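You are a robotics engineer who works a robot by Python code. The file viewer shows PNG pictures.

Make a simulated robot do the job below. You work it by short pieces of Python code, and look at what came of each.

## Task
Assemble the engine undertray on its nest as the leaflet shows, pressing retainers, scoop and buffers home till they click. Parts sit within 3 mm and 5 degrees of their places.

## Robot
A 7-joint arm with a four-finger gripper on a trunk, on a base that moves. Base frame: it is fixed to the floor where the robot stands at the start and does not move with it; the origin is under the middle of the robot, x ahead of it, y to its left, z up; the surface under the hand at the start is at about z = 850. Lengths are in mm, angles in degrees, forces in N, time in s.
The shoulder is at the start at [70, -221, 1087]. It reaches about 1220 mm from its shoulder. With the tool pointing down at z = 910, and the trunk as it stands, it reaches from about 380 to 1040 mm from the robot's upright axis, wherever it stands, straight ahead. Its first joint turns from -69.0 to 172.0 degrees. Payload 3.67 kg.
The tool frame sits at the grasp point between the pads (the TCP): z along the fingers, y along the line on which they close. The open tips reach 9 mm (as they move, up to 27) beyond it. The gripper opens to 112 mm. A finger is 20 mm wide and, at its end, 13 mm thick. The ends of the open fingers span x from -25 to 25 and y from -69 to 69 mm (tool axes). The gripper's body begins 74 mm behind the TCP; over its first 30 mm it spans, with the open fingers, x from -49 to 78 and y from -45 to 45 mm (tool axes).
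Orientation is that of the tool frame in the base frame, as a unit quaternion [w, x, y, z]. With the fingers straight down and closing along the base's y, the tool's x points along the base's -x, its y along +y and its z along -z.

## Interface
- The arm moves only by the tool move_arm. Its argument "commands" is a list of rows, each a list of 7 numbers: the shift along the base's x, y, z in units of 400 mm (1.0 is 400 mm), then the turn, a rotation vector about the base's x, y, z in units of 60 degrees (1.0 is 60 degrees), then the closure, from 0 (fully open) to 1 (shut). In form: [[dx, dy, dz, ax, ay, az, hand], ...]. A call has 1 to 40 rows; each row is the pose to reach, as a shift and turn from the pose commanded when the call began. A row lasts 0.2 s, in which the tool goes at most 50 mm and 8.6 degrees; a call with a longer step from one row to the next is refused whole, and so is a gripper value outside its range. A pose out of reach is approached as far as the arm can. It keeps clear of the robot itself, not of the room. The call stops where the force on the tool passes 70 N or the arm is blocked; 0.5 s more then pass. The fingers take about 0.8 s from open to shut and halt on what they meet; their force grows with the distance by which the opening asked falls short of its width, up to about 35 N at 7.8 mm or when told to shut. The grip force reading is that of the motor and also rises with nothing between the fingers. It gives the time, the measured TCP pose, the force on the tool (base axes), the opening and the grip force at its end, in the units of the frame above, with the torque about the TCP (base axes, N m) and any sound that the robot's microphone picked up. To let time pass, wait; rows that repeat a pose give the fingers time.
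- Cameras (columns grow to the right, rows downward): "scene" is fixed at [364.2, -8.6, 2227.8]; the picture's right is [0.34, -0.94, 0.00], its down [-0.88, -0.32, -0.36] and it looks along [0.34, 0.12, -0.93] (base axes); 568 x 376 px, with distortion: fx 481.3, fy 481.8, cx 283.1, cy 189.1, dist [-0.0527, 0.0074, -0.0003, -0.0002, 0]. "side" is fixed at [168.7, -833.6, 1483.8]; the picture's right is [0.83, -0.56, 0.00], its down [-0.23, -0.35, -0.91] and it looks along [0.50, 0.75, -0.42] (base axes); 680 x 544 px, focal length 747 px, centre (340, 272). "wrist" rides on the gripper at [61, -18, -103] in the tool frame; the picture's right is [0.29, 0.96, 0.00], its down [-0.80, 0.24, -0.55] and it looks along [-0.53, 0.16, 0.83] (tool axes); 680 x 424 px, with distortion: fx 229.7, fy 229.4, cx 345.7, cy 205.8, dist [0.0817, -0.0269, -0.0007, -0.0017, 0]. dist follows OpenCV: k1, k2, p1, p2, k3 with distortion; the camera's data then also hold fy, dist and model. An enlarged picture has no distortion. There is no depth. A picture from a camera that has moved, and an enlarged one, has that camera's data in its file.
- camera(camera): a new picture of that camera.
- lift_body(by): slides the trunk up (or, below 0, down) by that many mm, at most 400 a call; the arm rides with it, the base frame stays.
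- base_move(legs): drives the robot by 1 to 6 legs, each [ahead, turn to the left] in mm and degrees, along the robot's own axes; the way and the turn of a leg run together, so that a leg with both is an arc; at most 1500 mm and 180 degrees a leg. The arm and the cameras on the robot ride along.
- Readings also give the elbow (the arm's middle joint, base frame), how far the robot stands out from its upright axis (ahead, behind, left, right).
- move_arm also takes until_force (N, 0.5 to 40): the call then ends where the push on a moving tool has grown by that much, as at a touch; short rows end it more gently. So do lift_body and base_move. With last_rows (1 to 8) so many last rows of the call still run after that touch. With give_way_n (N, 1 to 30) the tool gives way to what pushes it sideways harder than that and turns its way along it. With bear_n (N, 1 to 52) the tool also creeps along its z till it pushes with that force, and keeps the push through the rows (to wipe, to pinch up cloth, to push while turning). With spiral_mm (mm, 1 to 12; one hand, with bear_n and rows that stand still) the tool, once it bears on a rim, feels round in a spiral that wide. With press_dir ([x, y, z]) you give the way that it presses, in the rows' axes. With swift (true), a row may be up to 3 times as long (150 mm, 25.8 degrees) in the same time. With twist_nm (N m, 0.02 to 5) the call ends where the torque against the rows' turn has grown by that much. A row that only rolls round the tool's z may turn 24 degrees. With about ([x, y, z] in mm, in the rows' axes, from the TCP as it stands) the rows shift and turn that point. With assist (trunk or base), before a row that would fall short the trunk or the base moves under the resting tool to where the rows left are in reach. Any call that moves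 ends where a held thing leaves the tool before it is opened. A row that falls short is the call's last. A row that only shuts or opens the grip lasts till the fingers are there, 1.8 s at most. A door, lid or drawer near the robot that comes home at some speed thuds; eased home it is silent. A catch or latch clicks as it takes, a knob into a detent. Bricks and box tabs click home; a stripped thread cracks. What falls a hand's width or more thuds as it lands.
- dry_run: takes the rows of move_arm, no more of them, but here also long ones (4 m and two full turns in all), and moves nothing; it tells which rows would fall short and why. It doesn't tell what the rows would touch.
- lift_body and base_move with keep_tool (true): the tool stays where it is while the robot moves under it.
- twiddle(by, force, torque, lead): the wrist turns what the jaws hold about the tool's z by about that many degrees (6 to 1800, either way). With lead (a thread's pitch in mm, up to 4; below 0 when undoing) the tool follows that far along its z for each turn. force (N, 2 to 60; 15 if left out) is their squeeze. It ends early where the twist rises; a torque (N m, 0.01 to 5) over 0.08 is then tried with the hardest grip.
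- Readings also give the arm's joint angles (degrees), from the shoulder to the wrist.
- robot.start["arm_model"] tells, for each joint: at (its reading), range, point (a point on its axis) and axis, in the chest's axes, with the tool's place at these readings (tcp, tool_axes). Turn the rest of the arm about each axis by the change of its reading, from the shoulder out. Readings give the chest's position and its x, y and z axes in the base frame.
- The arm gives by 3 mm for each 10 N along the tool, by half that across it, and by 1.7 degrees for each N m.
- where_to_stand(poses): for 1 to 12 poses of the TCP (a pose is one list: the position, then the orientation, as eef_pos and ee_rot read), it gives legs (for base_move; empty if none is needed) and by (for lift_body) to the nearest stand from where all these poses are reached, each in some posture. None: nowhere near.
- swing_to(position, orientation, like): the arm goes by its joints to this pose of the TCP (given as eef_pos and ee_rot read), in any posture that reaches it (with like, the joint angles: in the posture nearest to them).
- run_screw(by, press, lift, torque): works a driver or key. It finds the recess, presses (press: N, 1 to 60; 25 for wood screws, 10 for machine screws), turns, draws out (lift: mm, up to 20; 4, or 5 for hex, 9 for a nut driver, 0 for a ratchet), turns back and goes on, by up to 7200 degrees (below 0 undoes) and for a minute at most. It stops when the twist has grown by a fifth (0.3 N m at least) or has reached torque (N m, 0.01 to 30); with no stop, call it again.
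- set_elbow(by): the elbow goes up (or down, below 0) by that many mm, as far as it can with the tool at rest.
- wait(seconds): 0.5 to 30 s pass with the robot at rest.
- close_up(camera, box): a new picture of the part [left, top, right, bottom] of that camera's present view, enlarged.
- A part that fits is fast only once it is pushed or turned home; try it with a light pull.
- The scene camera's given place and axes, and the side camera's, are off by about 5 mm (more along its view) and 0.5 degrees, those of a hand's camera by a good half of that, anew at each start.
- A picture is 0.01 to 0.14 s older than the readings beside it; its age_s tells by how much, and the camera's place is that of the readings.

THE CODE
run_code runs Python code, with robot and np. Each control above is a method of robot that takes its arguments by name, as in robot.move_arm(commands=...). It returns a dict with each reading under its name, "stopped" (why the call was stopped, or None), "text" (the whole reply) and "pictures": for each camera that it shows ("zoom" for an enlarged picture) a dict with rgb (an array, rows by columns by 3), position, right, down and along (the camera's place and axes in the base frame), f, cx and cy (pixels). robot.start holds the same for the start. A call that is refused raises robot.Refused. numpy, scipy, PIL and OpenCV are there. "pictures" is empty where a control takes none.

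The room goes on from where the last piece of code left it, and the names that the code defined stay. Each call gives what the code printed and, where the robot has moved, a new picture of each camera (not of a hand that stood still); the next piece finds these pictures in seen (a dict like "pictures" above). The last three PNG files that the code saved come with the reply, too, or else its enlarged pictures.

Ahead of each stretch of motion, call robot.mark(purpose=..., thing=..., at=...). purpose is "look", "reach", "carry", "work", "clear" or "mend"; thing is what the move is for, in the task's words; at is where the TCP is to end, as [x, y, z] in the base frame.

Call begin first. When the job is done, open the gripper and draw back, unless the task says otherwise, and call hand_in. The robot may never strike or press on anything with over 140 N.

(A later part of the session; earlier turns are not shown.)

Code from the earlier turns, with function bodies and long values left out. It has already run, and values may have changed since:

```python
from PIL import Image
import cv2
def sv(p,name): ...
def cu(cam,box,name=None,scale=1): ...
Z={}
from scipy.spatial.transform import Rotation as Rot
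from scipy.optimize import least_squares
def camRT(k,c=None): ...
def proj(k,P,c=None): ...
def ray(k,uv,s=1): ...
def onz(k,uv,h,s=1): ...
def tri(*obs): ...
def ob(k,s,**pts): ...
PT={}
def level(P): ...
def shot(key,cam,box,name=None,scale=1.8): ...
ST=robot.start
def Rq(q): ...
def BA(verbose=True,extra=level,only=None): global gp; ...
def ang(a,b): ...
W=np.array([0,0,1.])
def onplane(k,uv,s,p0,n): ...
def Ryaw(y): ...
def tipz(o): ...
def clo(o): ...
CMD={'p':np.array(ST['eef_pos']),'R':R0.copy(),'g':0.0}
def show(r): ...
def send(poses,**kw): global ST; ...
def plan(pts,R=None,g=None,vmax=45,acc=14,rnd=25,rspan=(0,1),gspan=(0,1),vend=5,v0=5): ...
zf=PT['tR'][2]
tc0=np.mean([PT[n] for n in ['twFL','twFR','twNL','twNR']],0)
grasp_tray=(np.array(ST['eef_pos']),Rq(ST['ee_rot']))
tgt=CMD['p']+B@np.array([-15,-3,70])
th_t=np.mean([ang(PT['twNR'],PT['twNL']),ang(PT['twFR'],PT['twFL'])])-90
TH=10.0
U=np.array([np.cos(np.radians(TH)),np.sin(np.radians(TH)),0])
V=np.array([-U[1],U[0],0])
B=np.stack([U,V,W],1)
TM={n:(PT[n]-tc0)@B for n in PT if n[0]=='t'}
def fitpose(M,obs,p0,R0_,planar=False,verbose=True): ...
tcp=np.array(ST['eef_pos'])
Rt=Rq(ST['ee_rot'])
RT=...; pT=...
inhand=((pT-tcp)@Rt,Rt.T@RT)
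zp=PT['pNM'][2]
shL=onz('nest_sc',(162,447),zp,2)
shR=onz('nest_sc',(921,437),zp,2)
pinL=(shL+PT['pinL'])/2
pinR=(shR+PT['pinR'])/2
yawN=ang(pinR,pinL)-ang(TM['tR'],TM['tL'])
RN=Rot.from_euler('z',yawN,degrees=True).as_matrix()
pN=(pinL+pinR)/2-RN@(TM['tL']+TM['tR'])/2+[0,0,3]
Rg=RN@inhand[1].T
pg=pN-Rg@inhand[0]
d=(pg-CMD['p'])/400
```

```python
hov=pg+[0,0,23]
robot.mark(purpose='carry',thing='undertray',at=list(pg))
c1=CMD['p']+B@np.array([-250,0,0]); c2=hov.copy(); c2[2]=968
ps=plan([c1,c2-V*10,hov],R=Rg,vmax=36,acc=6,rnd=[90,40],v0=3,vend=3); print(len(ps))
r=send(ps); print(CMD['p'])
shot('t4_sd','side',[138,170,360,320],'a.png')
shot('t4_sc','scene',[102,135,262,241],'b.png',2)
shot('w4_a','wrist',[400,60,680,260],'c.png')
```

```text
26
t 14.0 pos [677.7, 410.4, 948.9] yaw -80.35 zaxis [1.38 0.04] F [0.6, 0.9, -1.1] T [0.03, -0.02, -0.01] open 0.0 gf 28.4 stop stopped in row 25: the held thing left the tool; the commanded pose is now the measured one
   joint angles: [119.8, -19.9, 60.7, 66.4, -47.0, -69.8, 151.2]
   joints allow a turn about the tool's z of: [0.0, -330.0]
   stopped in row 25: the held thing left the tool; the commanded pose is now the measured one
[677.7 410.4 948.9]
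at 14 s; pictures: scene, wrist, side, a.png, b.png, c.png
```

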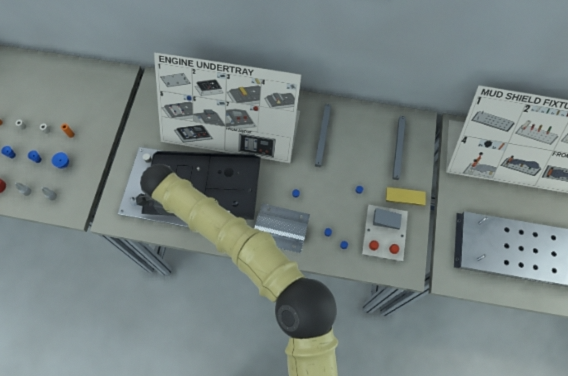

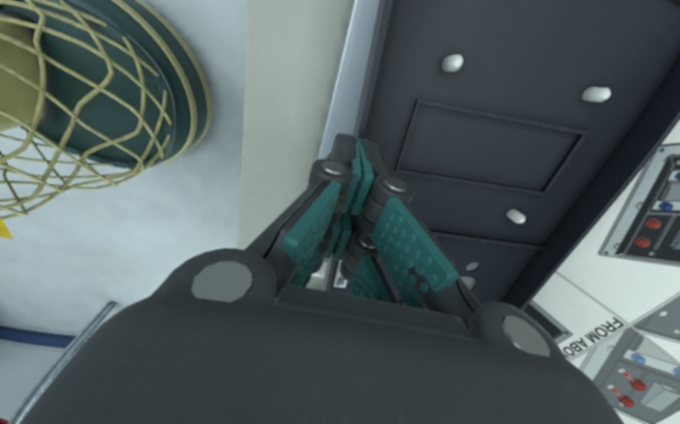

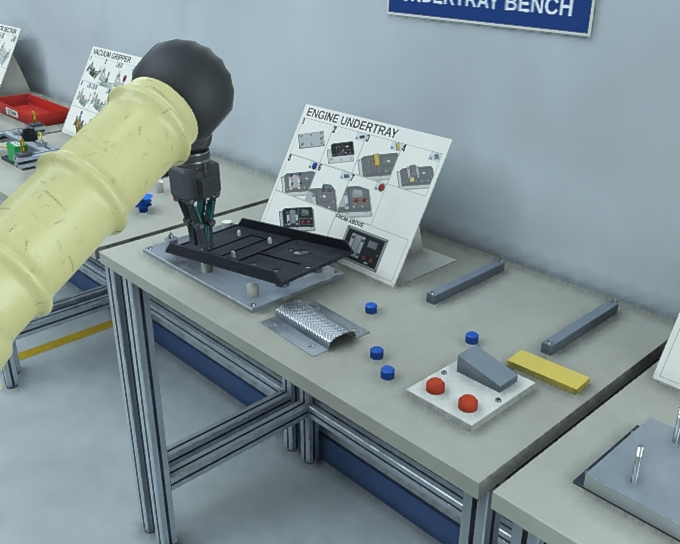

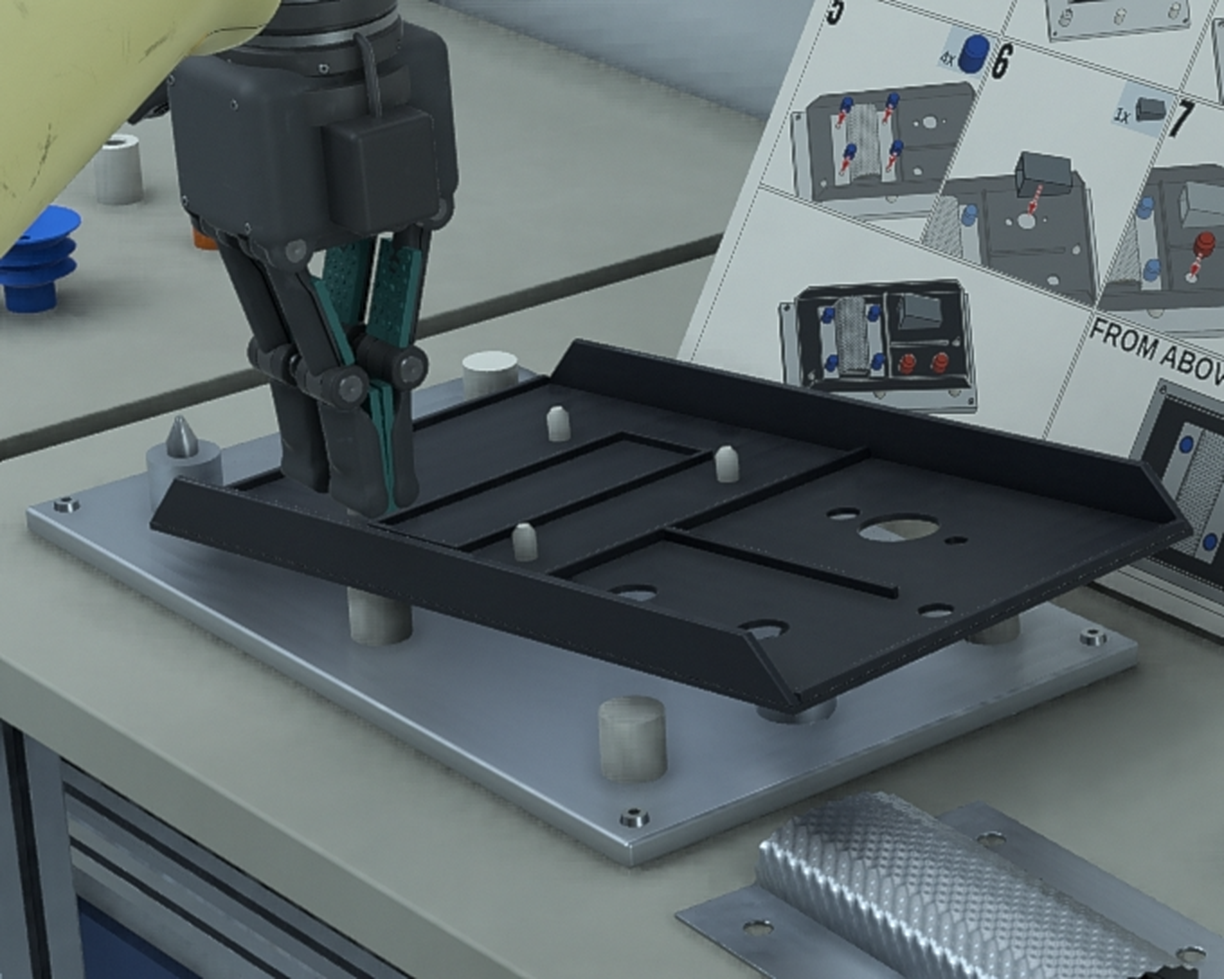

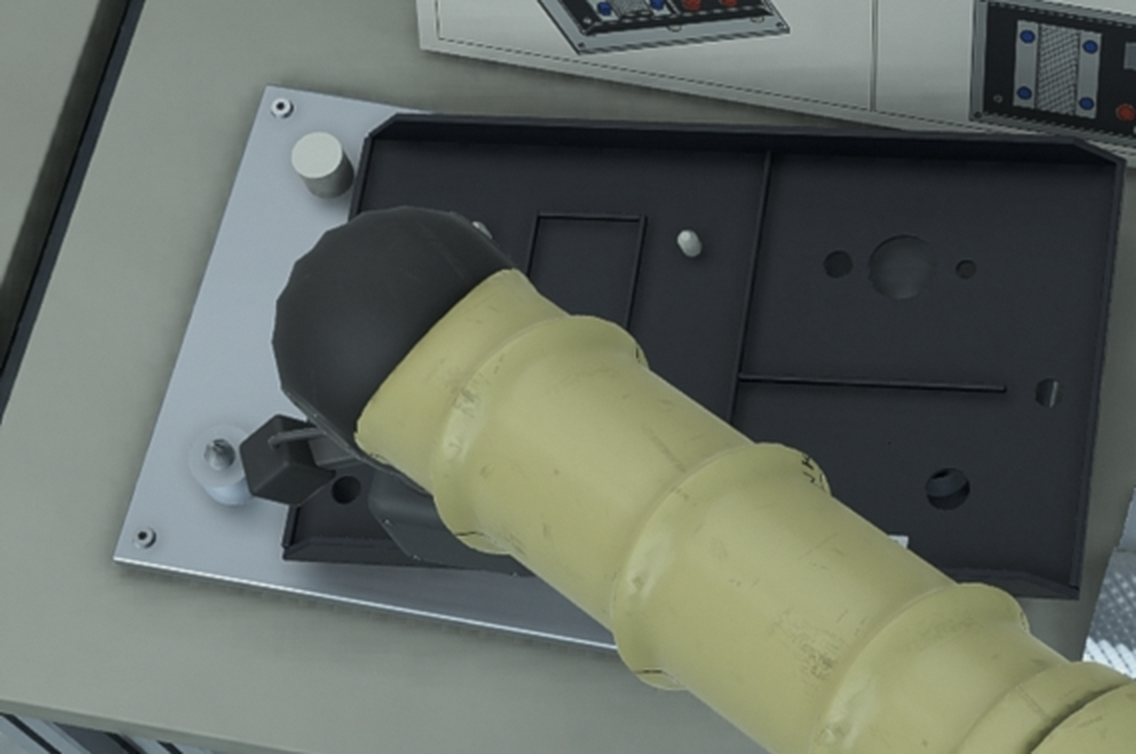

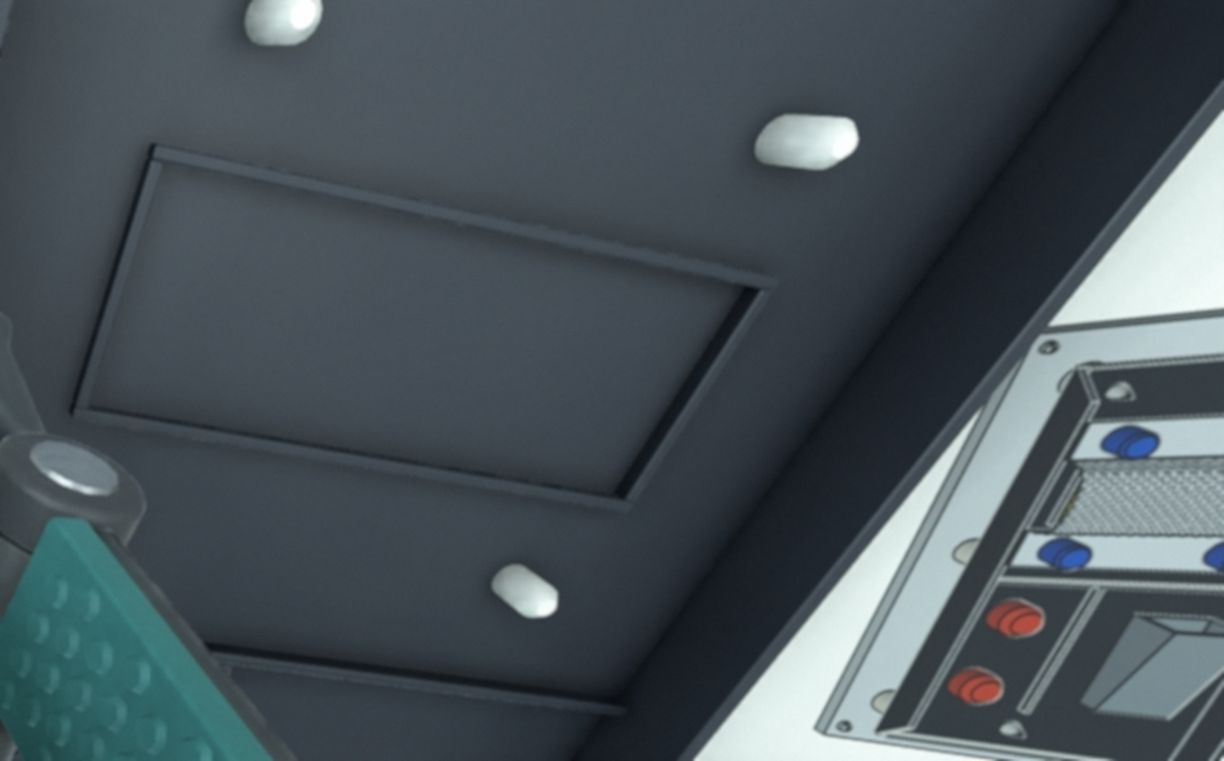

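```python
print(ST['text'])
Z['w4_a']['sig']=1.5
tcp=np.array(ST['eef_pos']);Rt=Rq(ST['ee_rot']); CMD['R']=Rt.copy()
o_sd=('t4_sd',1.8,dict(tR=(936,610),ta=(843,513),tb=(899,527),tc=(956,540),tsFL=(557,408),tsFR=(726,449),tsNR=(524,526),twNL=(178,479),twNR=(749,633),twFL=(577,339),twFR=(1148,461),tcNR=(792,712),tcNL=(150,528)))
o_sc=('t4_sc',2,dict(tR=(1048,392),tL=(346,489),ta=(838,263),tb=(902,266),tc=(966,269),tb2=(948,488),tsFR=(685,236),tpFL=(537,212),tpFR=(647,216),tcNL=(283,559),tcNR=(1078,599)))
o_w=('w4_a',1.8,dict(tsNL=(305,13),tsFL=(845,134),tsFR=(544,601),tpNL=(153,145),tpNR=(73,416),tpFL=(779,281),tpFR=(626,511)))
for oo in ([o_sd,o_sc],[o_w],[o_sd,o_sc,o_w]): pT,RT=fitpose(TM,oo,pN,RN)
print('tip',(onplane('t4_sd',(389,513),1.8,tcp-Rt[:,0]*25,Rt[:,0])-tcp)@Rt,(onplane('t4_sd',(389,513),1.8,tcp,Rt[:,1])-tcp)@Rt)
for uv in [(349,386),(412,367),(381,392),(389,388)]: print((onplane('t4_sd',uv,1.8,tcp-Rt[:,0]*25.5,Rt[:,0])-tcp)@Rt)
for n in ['pinL','pinR','pFL','pFM','pFR','pNM','pNR']: print(n,(PT[n]-pT)@RT)
print('tcp in tray',(tcp-pT)@RT)
a=robot.start['pictures']; 
im=np.hstack([cv2.resize(cv2.absdiff(a['scene']['rgb'],seen['scene']['rgb']),(822,544)),cv2.absdiff(a['side']['rgb'],seen['side']['rgb'])])
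Image.fromarray(np.clip(im.astype(int)*3,0,255).astype('uint8')).save('a.png')
```

```text
clock: 14.0
eef_pos: [677.7, 410.4, 948.9]
ee_rot: [0.009, 0.645, 0.764, 0.008]
ft_force: [0.6, 0.9, -1.1]
wrist_torque: [0.03, -0.02, -0.01]
opening: 0.0
grasp_force: 28.4
joint angles: [119.8, -19.9, 60.7, 66.4, -47.0, -69.8, 151.2]
elbow: [491.8, -13.9, 1311.4]
joints allow a turn about the tool's z of: [0.0, -330.0]
trunk travel left (down, up): [-535.0, 305.0]
robot x, y, heading: [1.8, 0.2, 0.2]
stands out: [729.0, 280.0, 494.0, 307.0]
chest position: [0.7, 1.4, 1085.8]
chest axes: [[1.0, -0.0001, -0.0004], [0.0001, 1.0, -0.0002], [0.0004, 0.0002, 1.0]]
stopped in row 25: the held thing left the tool; the commanded pose is now the measured one
fit res 2.5 0.87 d [ 10.91 -45.86   4.64] rot(uvw) [-5.45  0.01  5.39]
fit res 1.3 0.81 d [ 11.2  -43.38   3.19] rot(uvw) [-5.21 -0.21  5.44]
fit res 4.6 1.57 d [ 11.59 -44.63   3.86] rot(uvw) [-5.42 -0.03  5.42]
tip [-25.    -1.78  23.9 ] [-22.14  -0.    25.36]
[-25.5  -12.56 -26.35]
[-25.5   12.79 -25.91]
[-25.5   -0.38 -20.6 ]
[-25.5    2.91 -21.1 ]
pinL [-60.86 197.25  27.03]
pinR [ -31.21 -100.02   -2.31]
pFL [ 81.25 184.84  10.91]
pFM [71.64 38.29 -3.03]
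pFR [  57.22 -107.9   -16.98]
pNM [-86.81  54.19  -2.13]
pNR [-101.38  -92.02  -16.09]
tcp in tray [-104.47   37.15   61.96]
at 14 s; pictures: a.png
```

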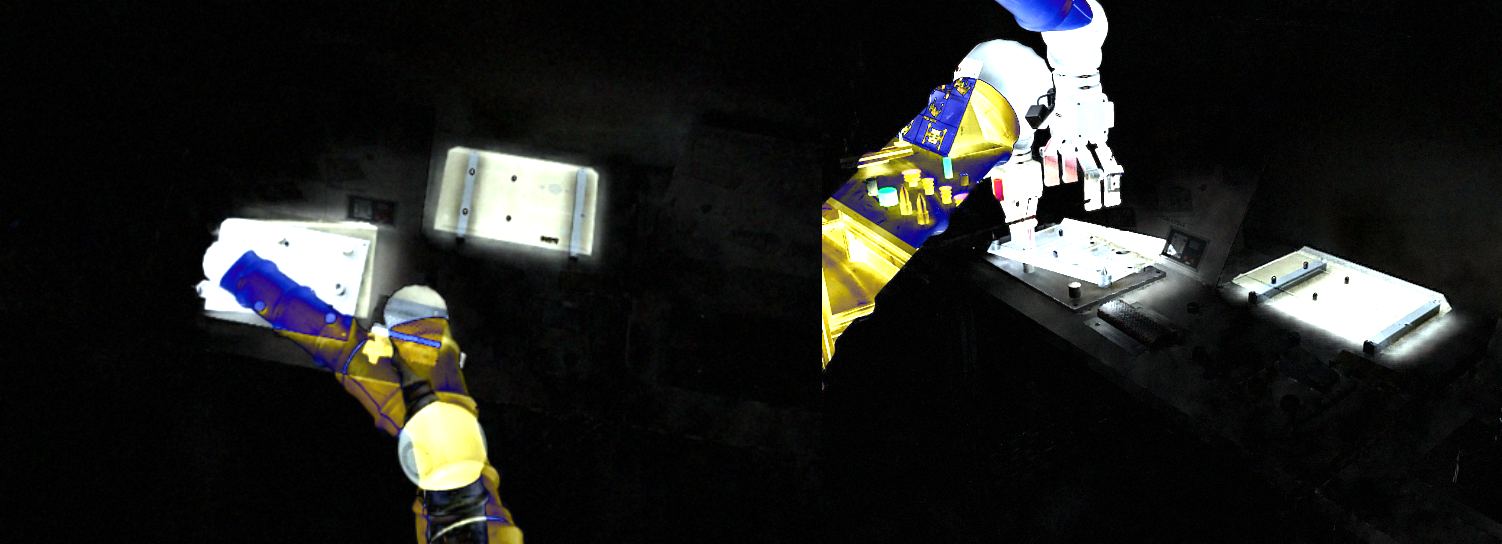

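```python
t2,R2=grasp_tray
for uv in [(535,525),(648,465),(544,779),(564,528),(597,505),(574,678)]: print(uv,(onplane('t2_sd',uv,1.8,t2-R2[:,0]*25.5,R2[:,0])-t2)@R2)
Rgr=np.stack([RT[:,1],RT[:,0],-RT[:,2]],1)
pre=pT+RT@np.array([-98,16,56]); gT=pT+RT@np.array([-98,16,26])
robot.mark(purpose='mend',thing='undertray',at=list(gT))
r=send(plan([pre],R=Rgr,g=clo(20),vmax=8,acc=4,v0=2,vend=2)); print(CMD['p'])
tcp=np.array(ST['eef_pos']);Rt=Rq(ST['ee_rot']); print((tcp-pT)@RT)
shot('w5_b','wrist',[215,90,475,250],'b.png')
```

```text
(535, 525) [-25.5  -12.34 -22.84]
(648, 465) [-25.5   17.47 -23.17]
(544, 779) [-25.5   -2.27  25.29]
(564, 528) [-25.5   -4.23 -19.56]
(597, 505) [-25.5    4.3  -20.65]
(574, 678) [-25.5    3.13   9.28]
t 15.2 pos [689.1, 392.9, 944.5] yaw -74.12 zaxis [ 1.2  -5.06] F [0.6, 0.4, -0.3] T [-0.01, 0.0, 0.04] open 20.5 gf 0.1 stop None
   joint angles: [119.4, -20.7, 59.1, 64.5, -47.5, -74.6, 143.9]
   joints allow a turn about the tool's z of: [0.0, -320.0]
[689.72 391.31 944.93]
[-98.17  17.73  55.73]
at 15 s; pictures: scene, wrist, side, b.png
```

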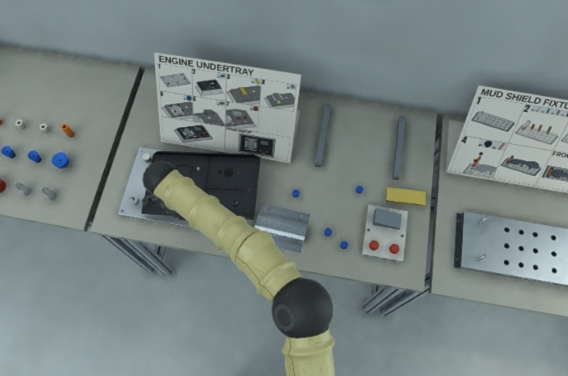

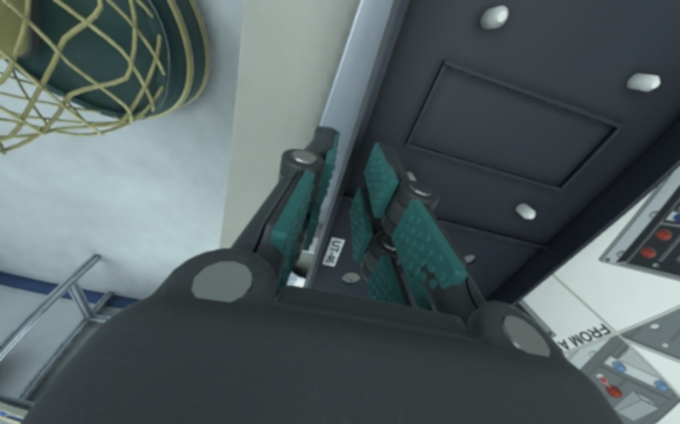

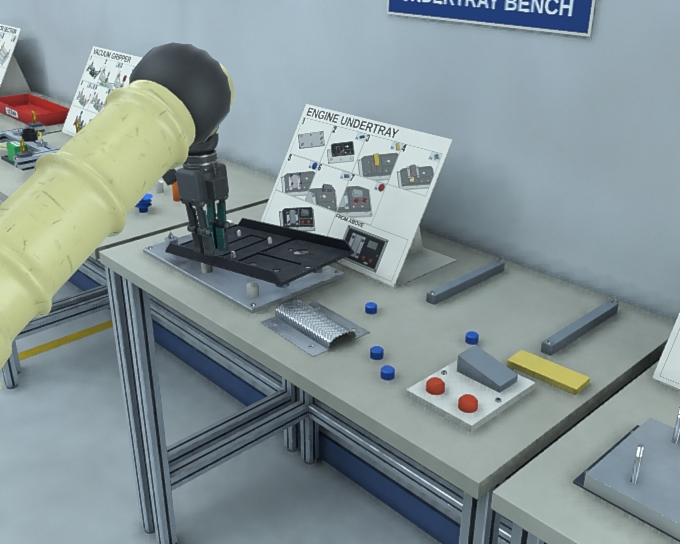

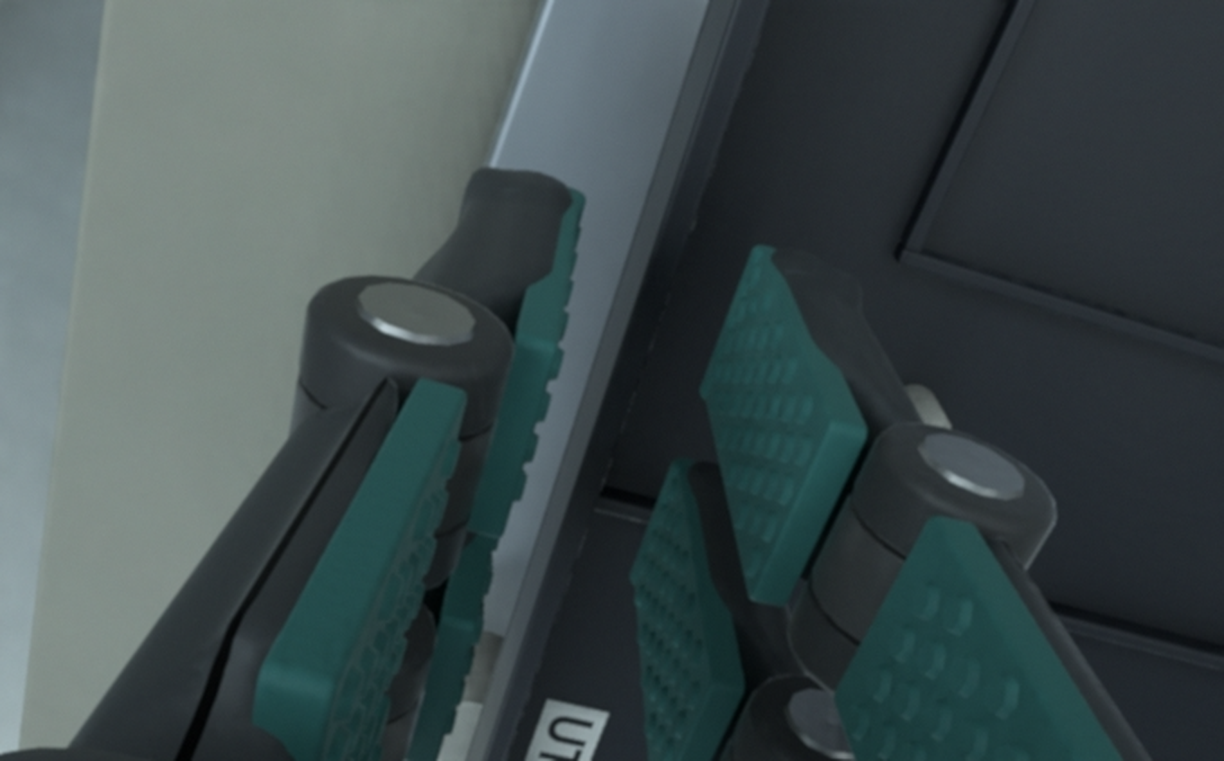

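```python
n=RT[:,2]
wt=[(onplane('w5_b',uv,1.8,pT+n*21,n)-tcp)@Rt for uv in [(739,2),(769,2),(489,755),(510,755)]]; print(wt)
print('rib',(onplane('w5_b',(602,503),1.8,pT+n*4,n)-tcp)@Rt)
dy=np.mean([w[1] for w in wt])+0.5
assert abs(dy)<3
tgt=CMD['p']+RT@np.array([dy,0,-29.0])
r=send(plan([tgt],g=clo(16),vmax=5,acc=1.2,v0=3,vend=1),until_force=3); print(CMD['p'],(np.array(ST['eef_pos'])-pT)@RT)
r=send([(CMD['p'],CMD['R'],1.0)])
print((np.array(ST['eef_pos'])-pT)@RT)
shot('t6_sd','side',[160,190,290,294],'a.png')
shot('w6_a','wrist',[400,0,680,260],'c.png')
```

```text
[array([47.26, -2.64, 34.9 ]), array([48.23,  0.58, 34.9 ]), array([-73.65,  -3.03,  34.47]), array([-72.64,   0.39,  34.48])]
rib [-30.15   4.11  51.63]
t 17.1 pos [689.1, 389.2, 916.3] yaw -74.28 zaxis [ 1.12 -5.16] F [0.0, -0.2, 0.0] T [-0.01, -0.02, 0.05] open 17.3 gf 0.0 stop None
   joint angles: [117.8, -20.9, 58.1, 65.1, -48.6, -72.9, 144.6]
   joints allow a turn about the tool's z of: [0.0, -320.0]
[689.69 388.47 916.06] [-99.05  16.84  27.32]
t 17.7 pos [689.3, 389.2, 915.9] yaw -74.28 zaxis [ 1.12 -5.16] F [0.0, -1.4, 0.0] T [-0.05, -0.05, -0.02] open 4.1 gf 32.8 stop None
   mean force: [0.01, -0.13, 0.03]
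   joint angles: [117.8, -20.9, 58.0, 65.1, -48.6, -72.9, 144.6]
   joints allow a turn about the tool's z of: [0.0, -320.0]
[-98.85  16.82  26.92]
at 18 s; pictures: scene, wrist, side, a.png, c.png
```

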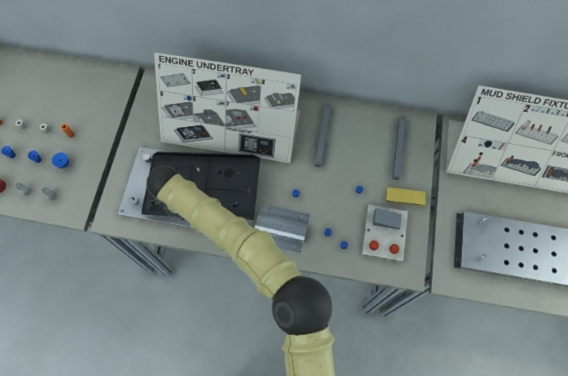

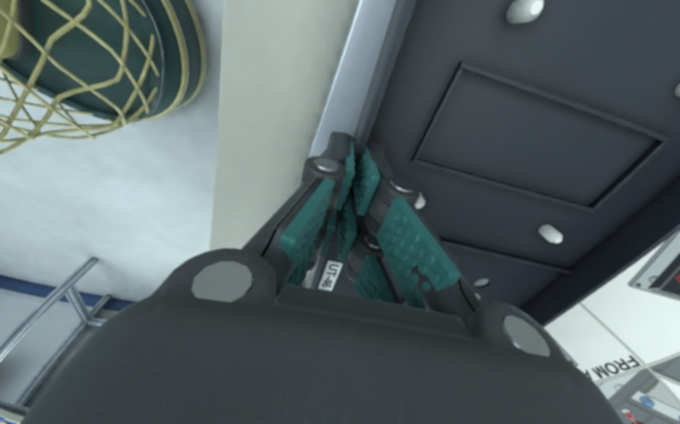

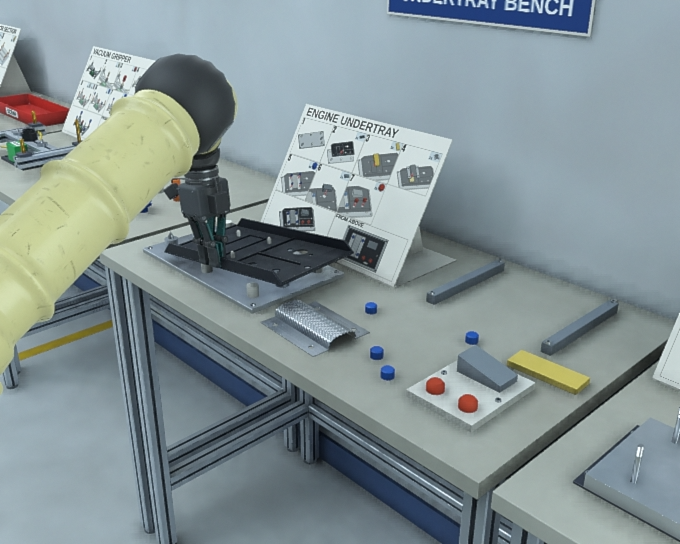

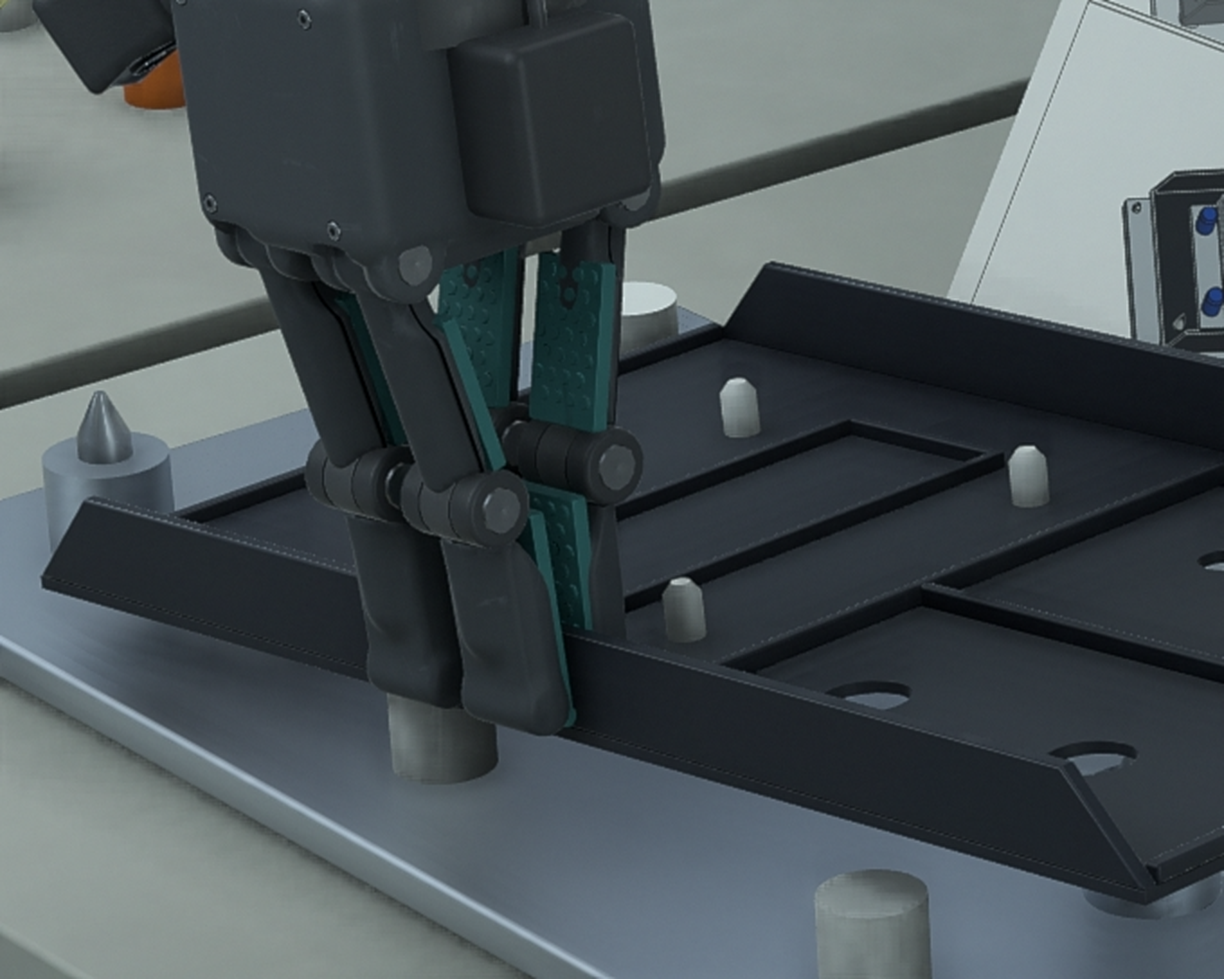

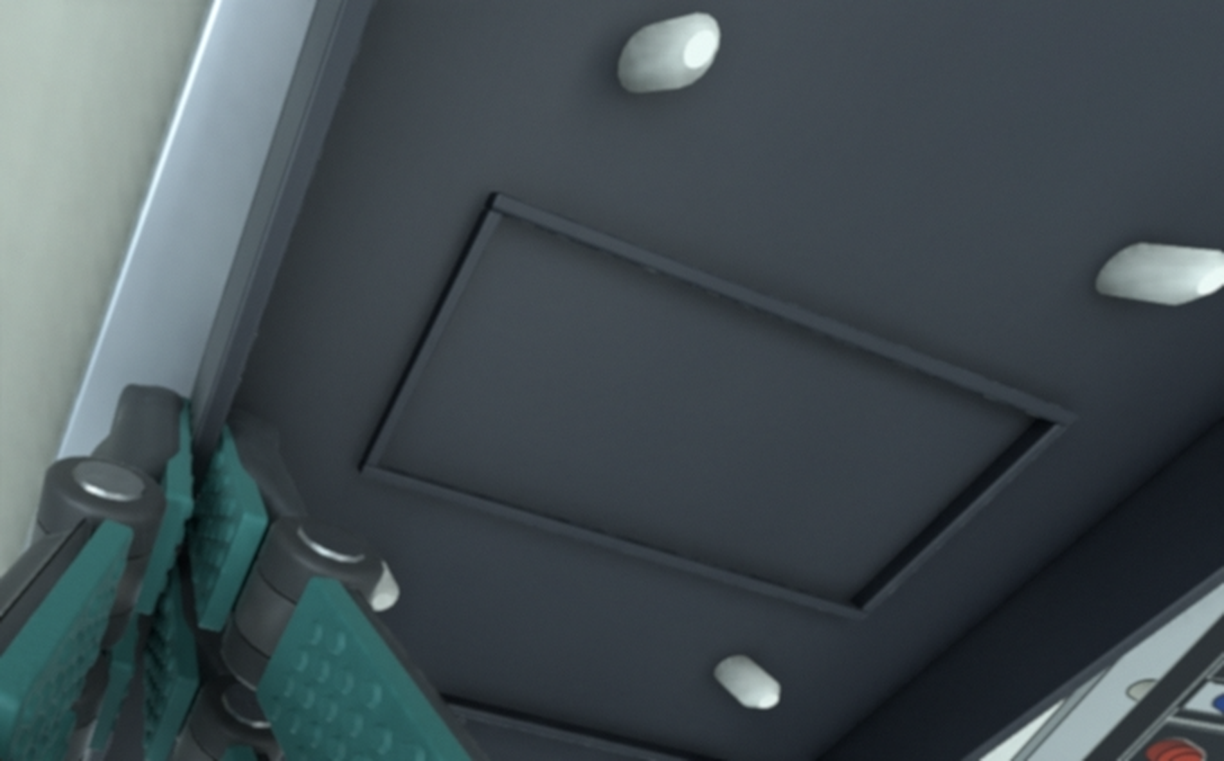

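```python
tcp=np.array(ST['eef_pos']);Rt=Rq(ST['ee_rot'])
sag=Rot.from_rotvec(np.radians(1.4)*RT[:,1]).as_matrix(); piv=tcp+Rt[:,2]*20
inhand=((piv+sag@(pT-piv)-tcp)@Rt,Rt.T@sag@RT)
Rg=RN@inhand[1].T; pg=pN-Rg@inhand[0]; hov=pg+[0,0,21]; print(pg,hov-tcp)
robot.mark(purpose='mend',thing='undertray',at=list(pg))
up=CMD['p'].copy(); up[2]=hov[2]+2
ps=plan([up,hov],R=Rg,vmax=9,acc=3,rnd=8,v0=2,vend=2,rspan=(0.02,.4)); print(len(ps))
r=send(ps); print(CMD['p'])
shot('t7_sd','side',[138,180,350,315],'a.png')
shot('t7_sc','scene',[102,135,262,241],'b.png',2)
shot('w7_a','wrist',[400,0,680,260],'c.png')
```

```text
[669.68 438.11 913.33] [-19.62  48.91  18.43]
10
t 20.2 pos [669.0, 438.8, 935.3] yaw -79.77 zaxis [1.1  0.42] F [-0.6, -0.2, -2.8] T [0.03, 0.29, 0.03] open 4.1 gf 33.3 stop None
   joint angles: [114.1, -20.9, 66.6, 63.3, -55.2, -73.5, 154.2]
   joints allow a turn about the tool's z of: [10.0, -330.0]
[669.68 438.11 934.33]
at 20 s; pictures: scene, wrist, side, a.png, b.png, c.png
```

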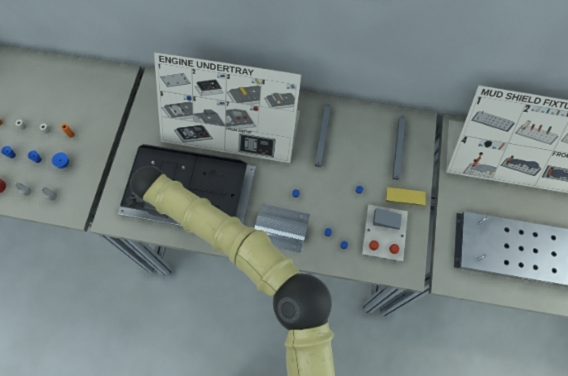

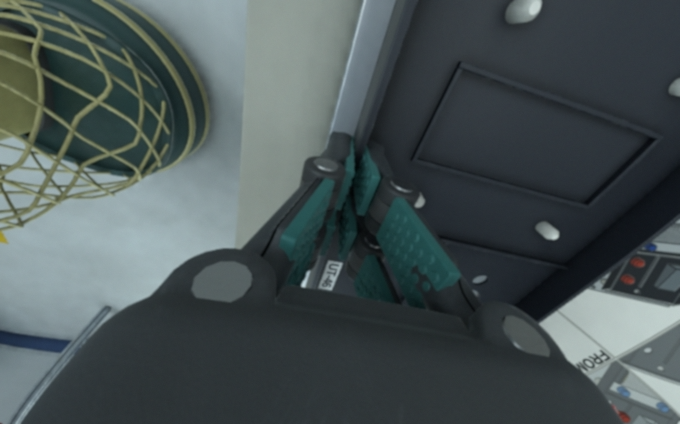

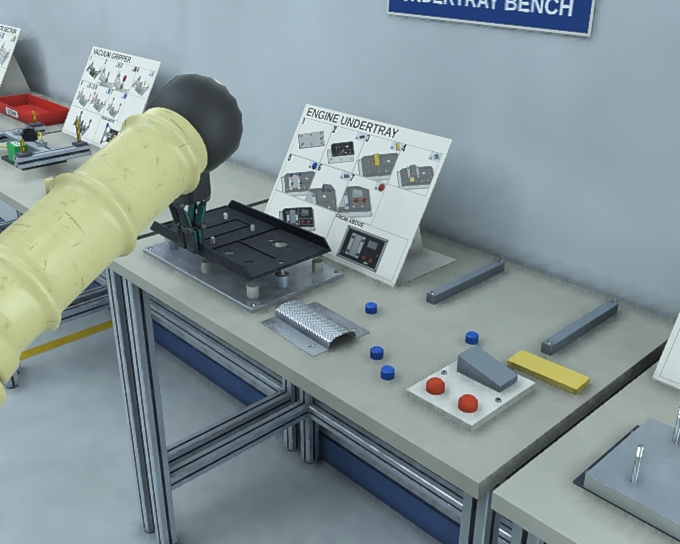

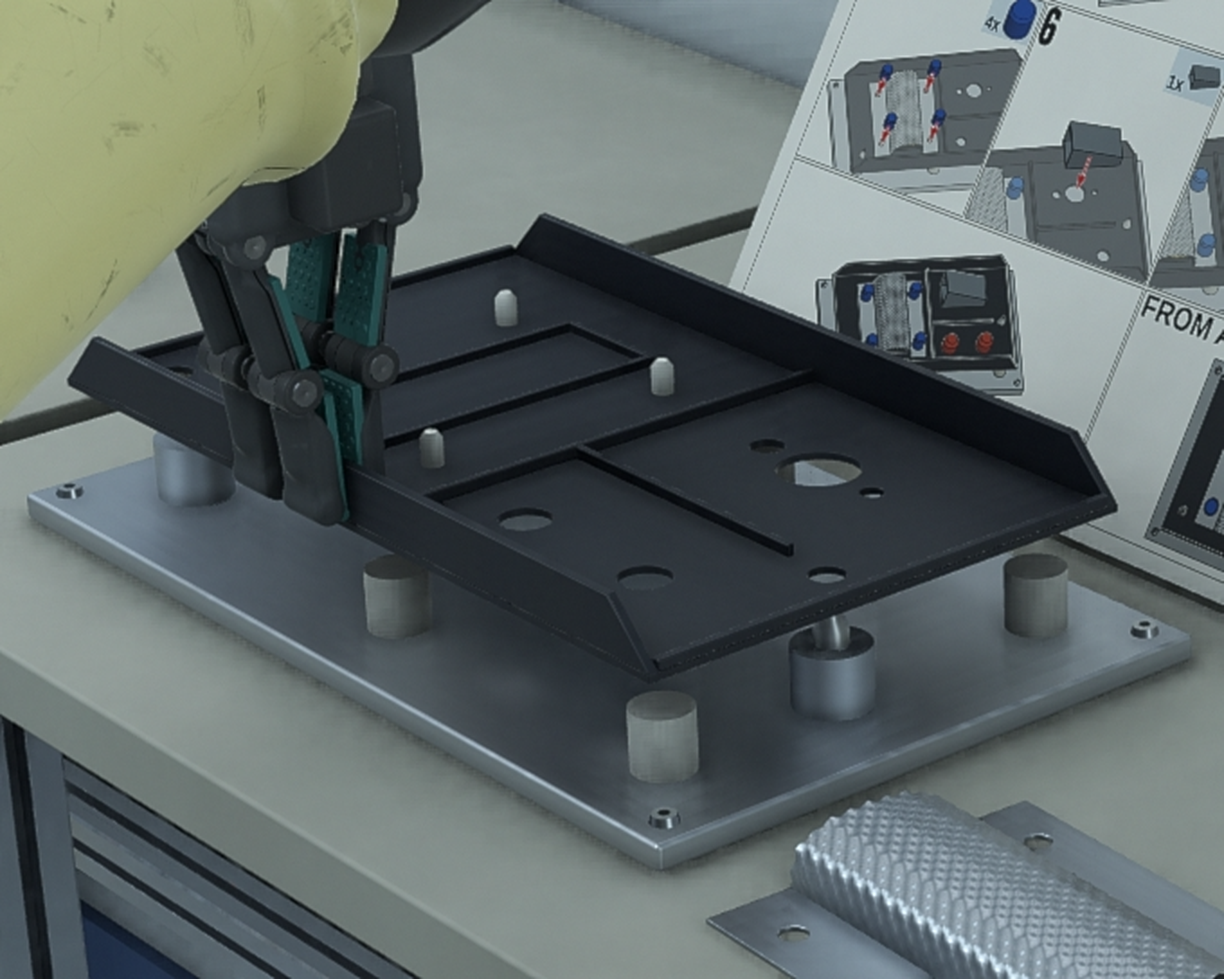

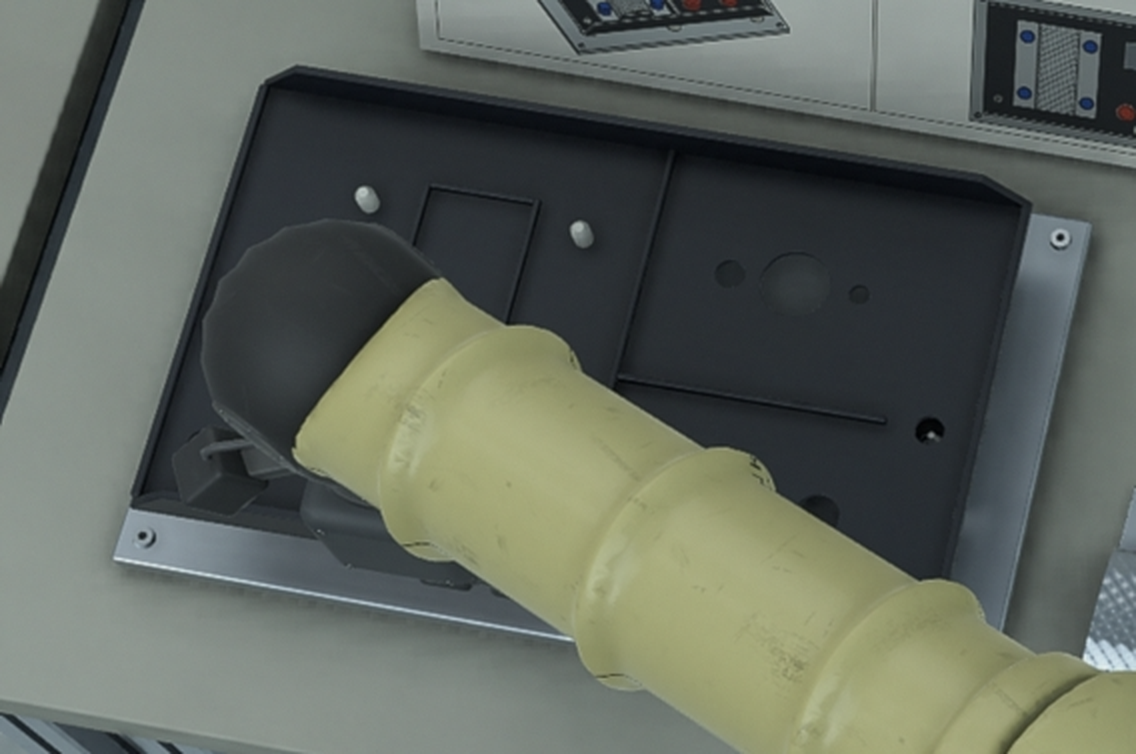

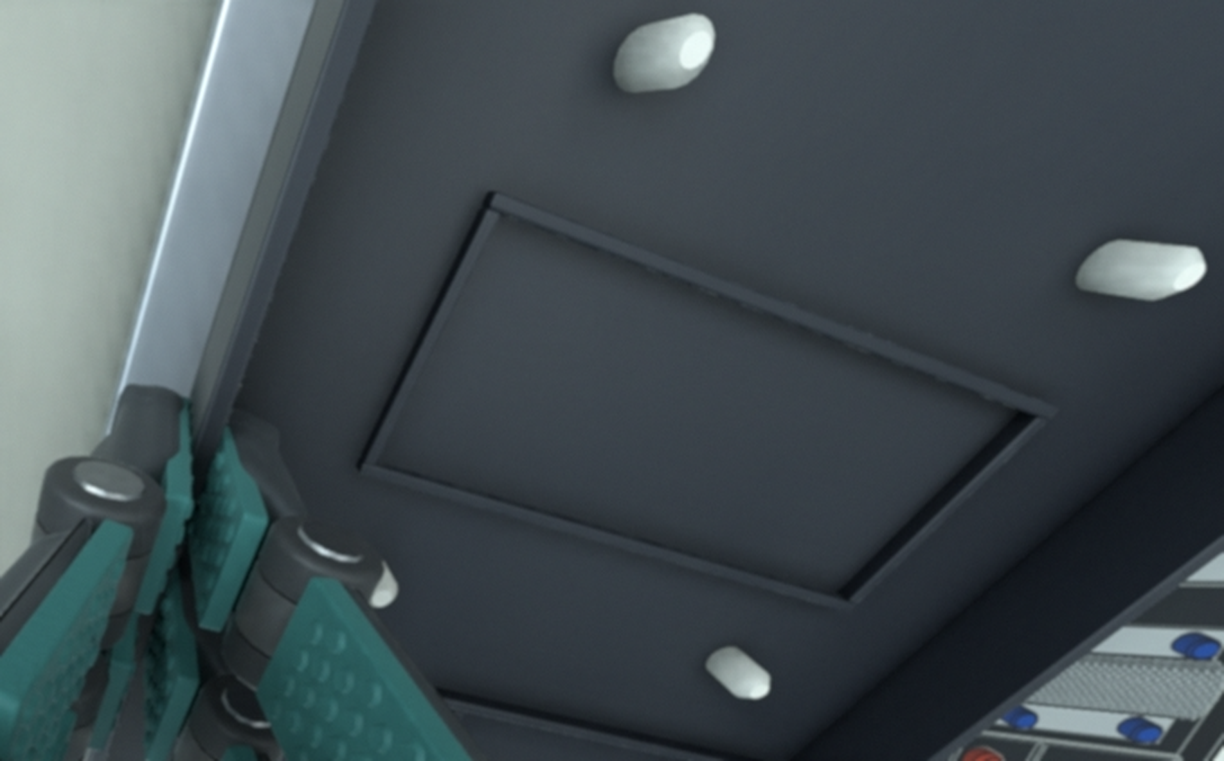

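```python
o_sd=('t7_sd',1.8,dict(tR=(827,574),ta=(767,445),tb=(819,469),tc=(871,492),tb1=(525,519),tb2=(645,578),tsFL=(506,291),tsFR=(662,359),tsNR=(431,430),twNL=(97,337),twNR=(612,595),twFL=(543,214),twFR=(1076,430),tcNR=(649,681),tcNL=(67,383)))
o_sc=('t7_sc',2,dict(tR=(930,431),ta=(730,274),tb=(795,284),tc=(859,295),tsFR=(578,228),tsFL=(362,193),tpFL=(429,184),tpFR=(540,201),twFL=(297,67),twFR=(988,176)))
pT,RT=fitpose(TM,[o_sd,o_sc],pN,RN)
eL=pinL-(pT+RT@TM['tL']); eR=pinR-(pT+RT@TM['tR']); print(eL,eR)
e=(eL+eR)/2
if max(np.linalg.norm(eL[:2]),np.linalg.norm(eR[:2]))<3:
    tgt=CMD['p']+e+[0,0,-0.5]
    robot.mark(purpose='carry',thing='undertray',at=list(tgt))
    r=send(plan([CMD['p']+[e[0],e[1],-5],tgt],R=RN@RT.T@CMD['R'],rspan=(0,.4),vmax=4,acc=1.2,rnd=3,v0=2,vend=1),until_force=7); print(CMD['p'])
    shot('t8_sd','side',[138,180,350,315],'a.png')
```

```text
fit res 2.7 0.95 d [-2.87 -0.77 22.43] rot(uvw) [0.29 0.08 0.32]
[  3.45   1.77 -26.26] [  1.87   1.17 -24.7 ]
at 20 s; pictures: none, as the robot has not moved
```

```python
e=pN-pT
tgt=CMD['p']+e+[0,0,-0.5]
robot.mark(purpose='carry',thing='undertray',at=list(tgt))
r=send(plan([CMD['p']+[e[0],e[1],-5],tgt],R=RN@RT.T@CMD['R'],rspan=(0,.4),vmax=4,acc=1.2,rnd=3,v0=2,vend=1),until_force=7); print(CMD['p'])
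shot('t8_sd','side',[138,180,350,315],'a.png')
```

```text
t 22.0 pos [670.9, 440.7, 912.8] yaw -80.02 zaxis [1.35 0.36] F [-0.4, 2.0, -1.3] T [0.11, 0.21, 0.04] open 4.1 gf 33.1 stop None
   joint angles: [113.1, -21.5, 65.0, 63.0, -55.3, -72.0, 154.5]
   joints allow a turn about the tool's z of: [10.0, -330.0]
[672.38 439.37 911.4 ]
at 22 s; pictures: scene, wrist, side, a.png
```

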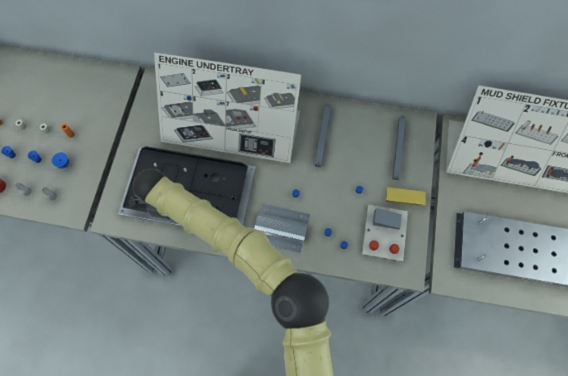

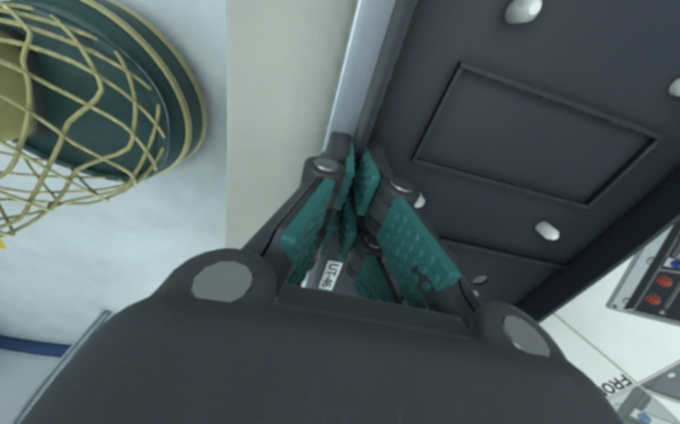

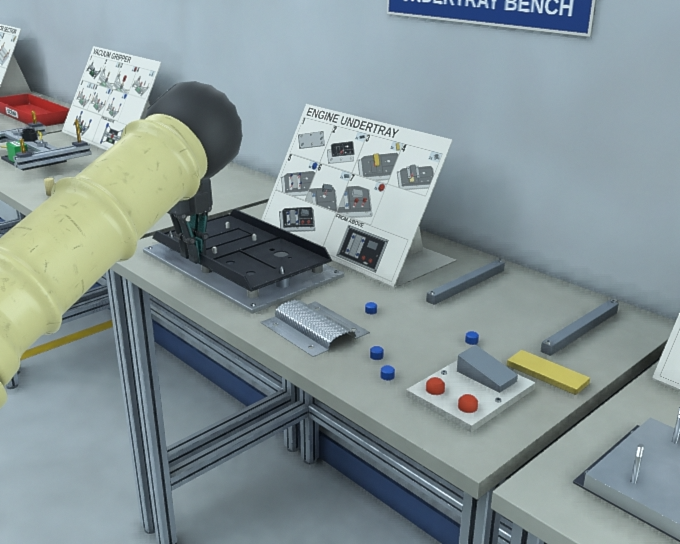

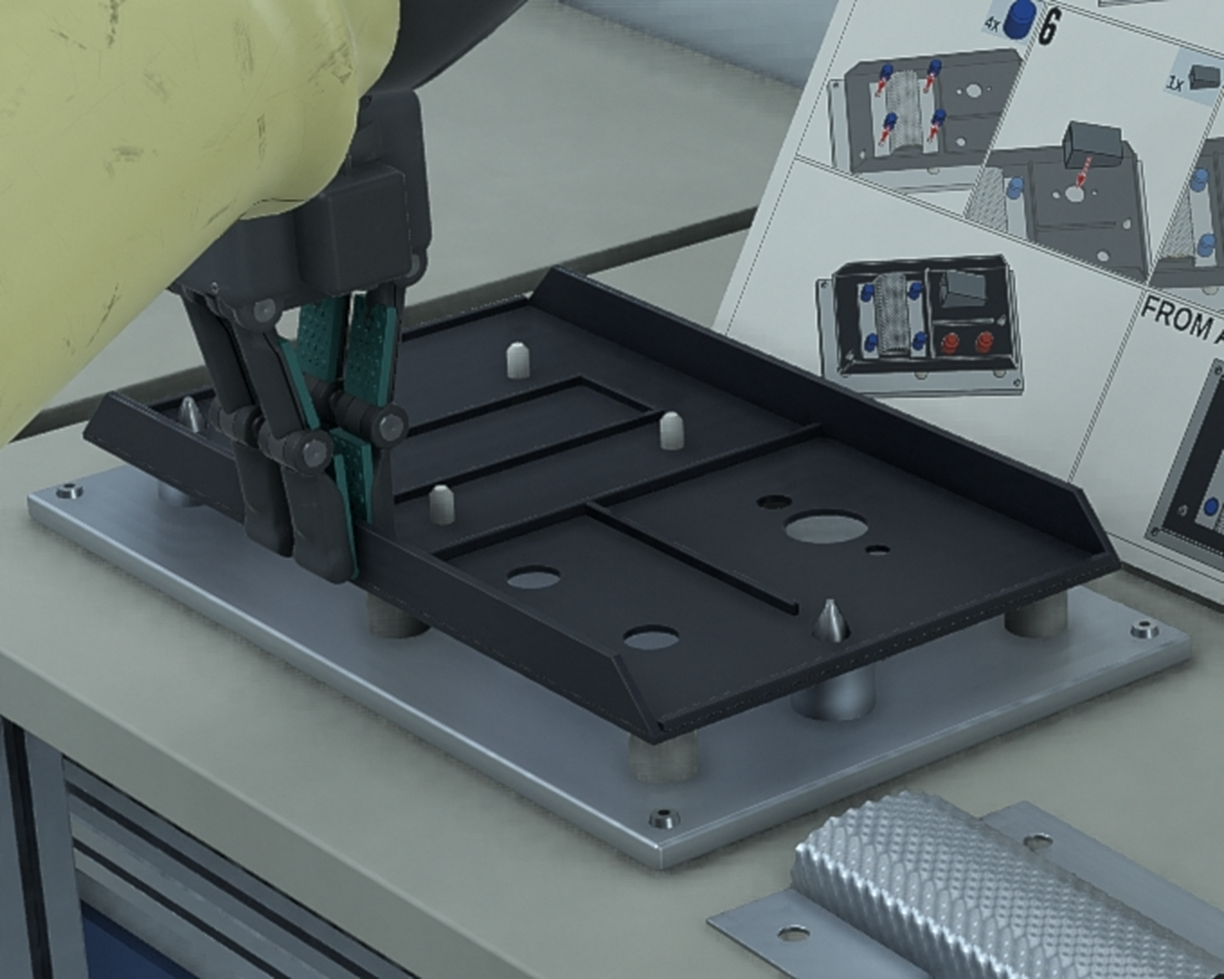

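```python
def below(k,uv,s,P):
    t,d=ray(k,uv,s); l=((P[:2]-t[:2])@d[:2])/(d[:2]@d[:2]); return (t+l*d)[2]
print('table',below('parts_sd',(438,810),1.8,PT['kNR']),below('parts_sd',(823,546),1.8,PT['kFR']),below('parts_sd',(1078,581),1.8,PT['fNR']),below('w1_c',(1014,230),1.8,PT['kFL']))
fc=np.mean([PT[n] for n in ['fFL','fFR','fNL','fNR']],0); fy=np.mean([ang(PT['fFR'],PT['fFL']),ang(PT['fNR'],PT['fNL'])]); print(fc,fy)
robot.mark(purpose='clear',thing='undertray',at=list(CMD['p']+[0,0,60]))
r=send([(CMD['p'],CMD['R'],clo(20))])
pre=fc+[0,0,26+22]
robot.mark(purpose='reach',thing='foam pad',at=list(fc+[0,0,20]))
ps=plan([CMD['p']+[0,0,75],pre+[0,0,70],pre],R=Ryaw(fy-180),g=clo(60),rnd=[35,45],rspan=(.1,.9),gspan=(.15,.8),vend=3); print(len(ps))
r=send(ps); print(CMD['p'])
shot('t9_sd','side',[138,190,350,325],'a.png')
shot('t9_sc','scene',[112,140,262,240],'b.png',2)
shot('w9_a','wrist',[200,20,520,290],'c.png')
```

```text
table 850.6677380853555 850.2510431406264 851.0689196342164 850.234894743653
[ 981.49 -192.2   861.18] 103.05900496179584
t 22.7 pos [672.1, 440.0, 912.9] yaw -80.02 zaxis [1.19 0.35] F [0.4, 0.7, -0.9] T [0.01, 0.01, 0.0] open 19.9 gf 0.0 stop None
   mean force: [0.19, 1.0, -0.73]
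   joint angles: [113.0, -21.6, 64.9, 63.0, -55.2, -71.9, 154.4]
   joints allow a turn about the tool's z of: [10.0, -330.0]
21
t 27.4 pos [982.5, -192.0, 908.2] yaw -77.09 zaxis [0.14 0.18] F [0.3, -0.2, -0.2] T [0.0, 0.0, 0.01] open 57.9 gf 0.1 stop None
   joint angles: [107.2, 21.8, 57.5, 57.3, -62.0, -77.9, 105.0]
   joints allow a turn about the tool's z of: [70.0, -280.0]
[ 981.49 -192.2   909.18]
at 27 s; pictures: scene, wrist, side, a.png, b.png, c.png
```

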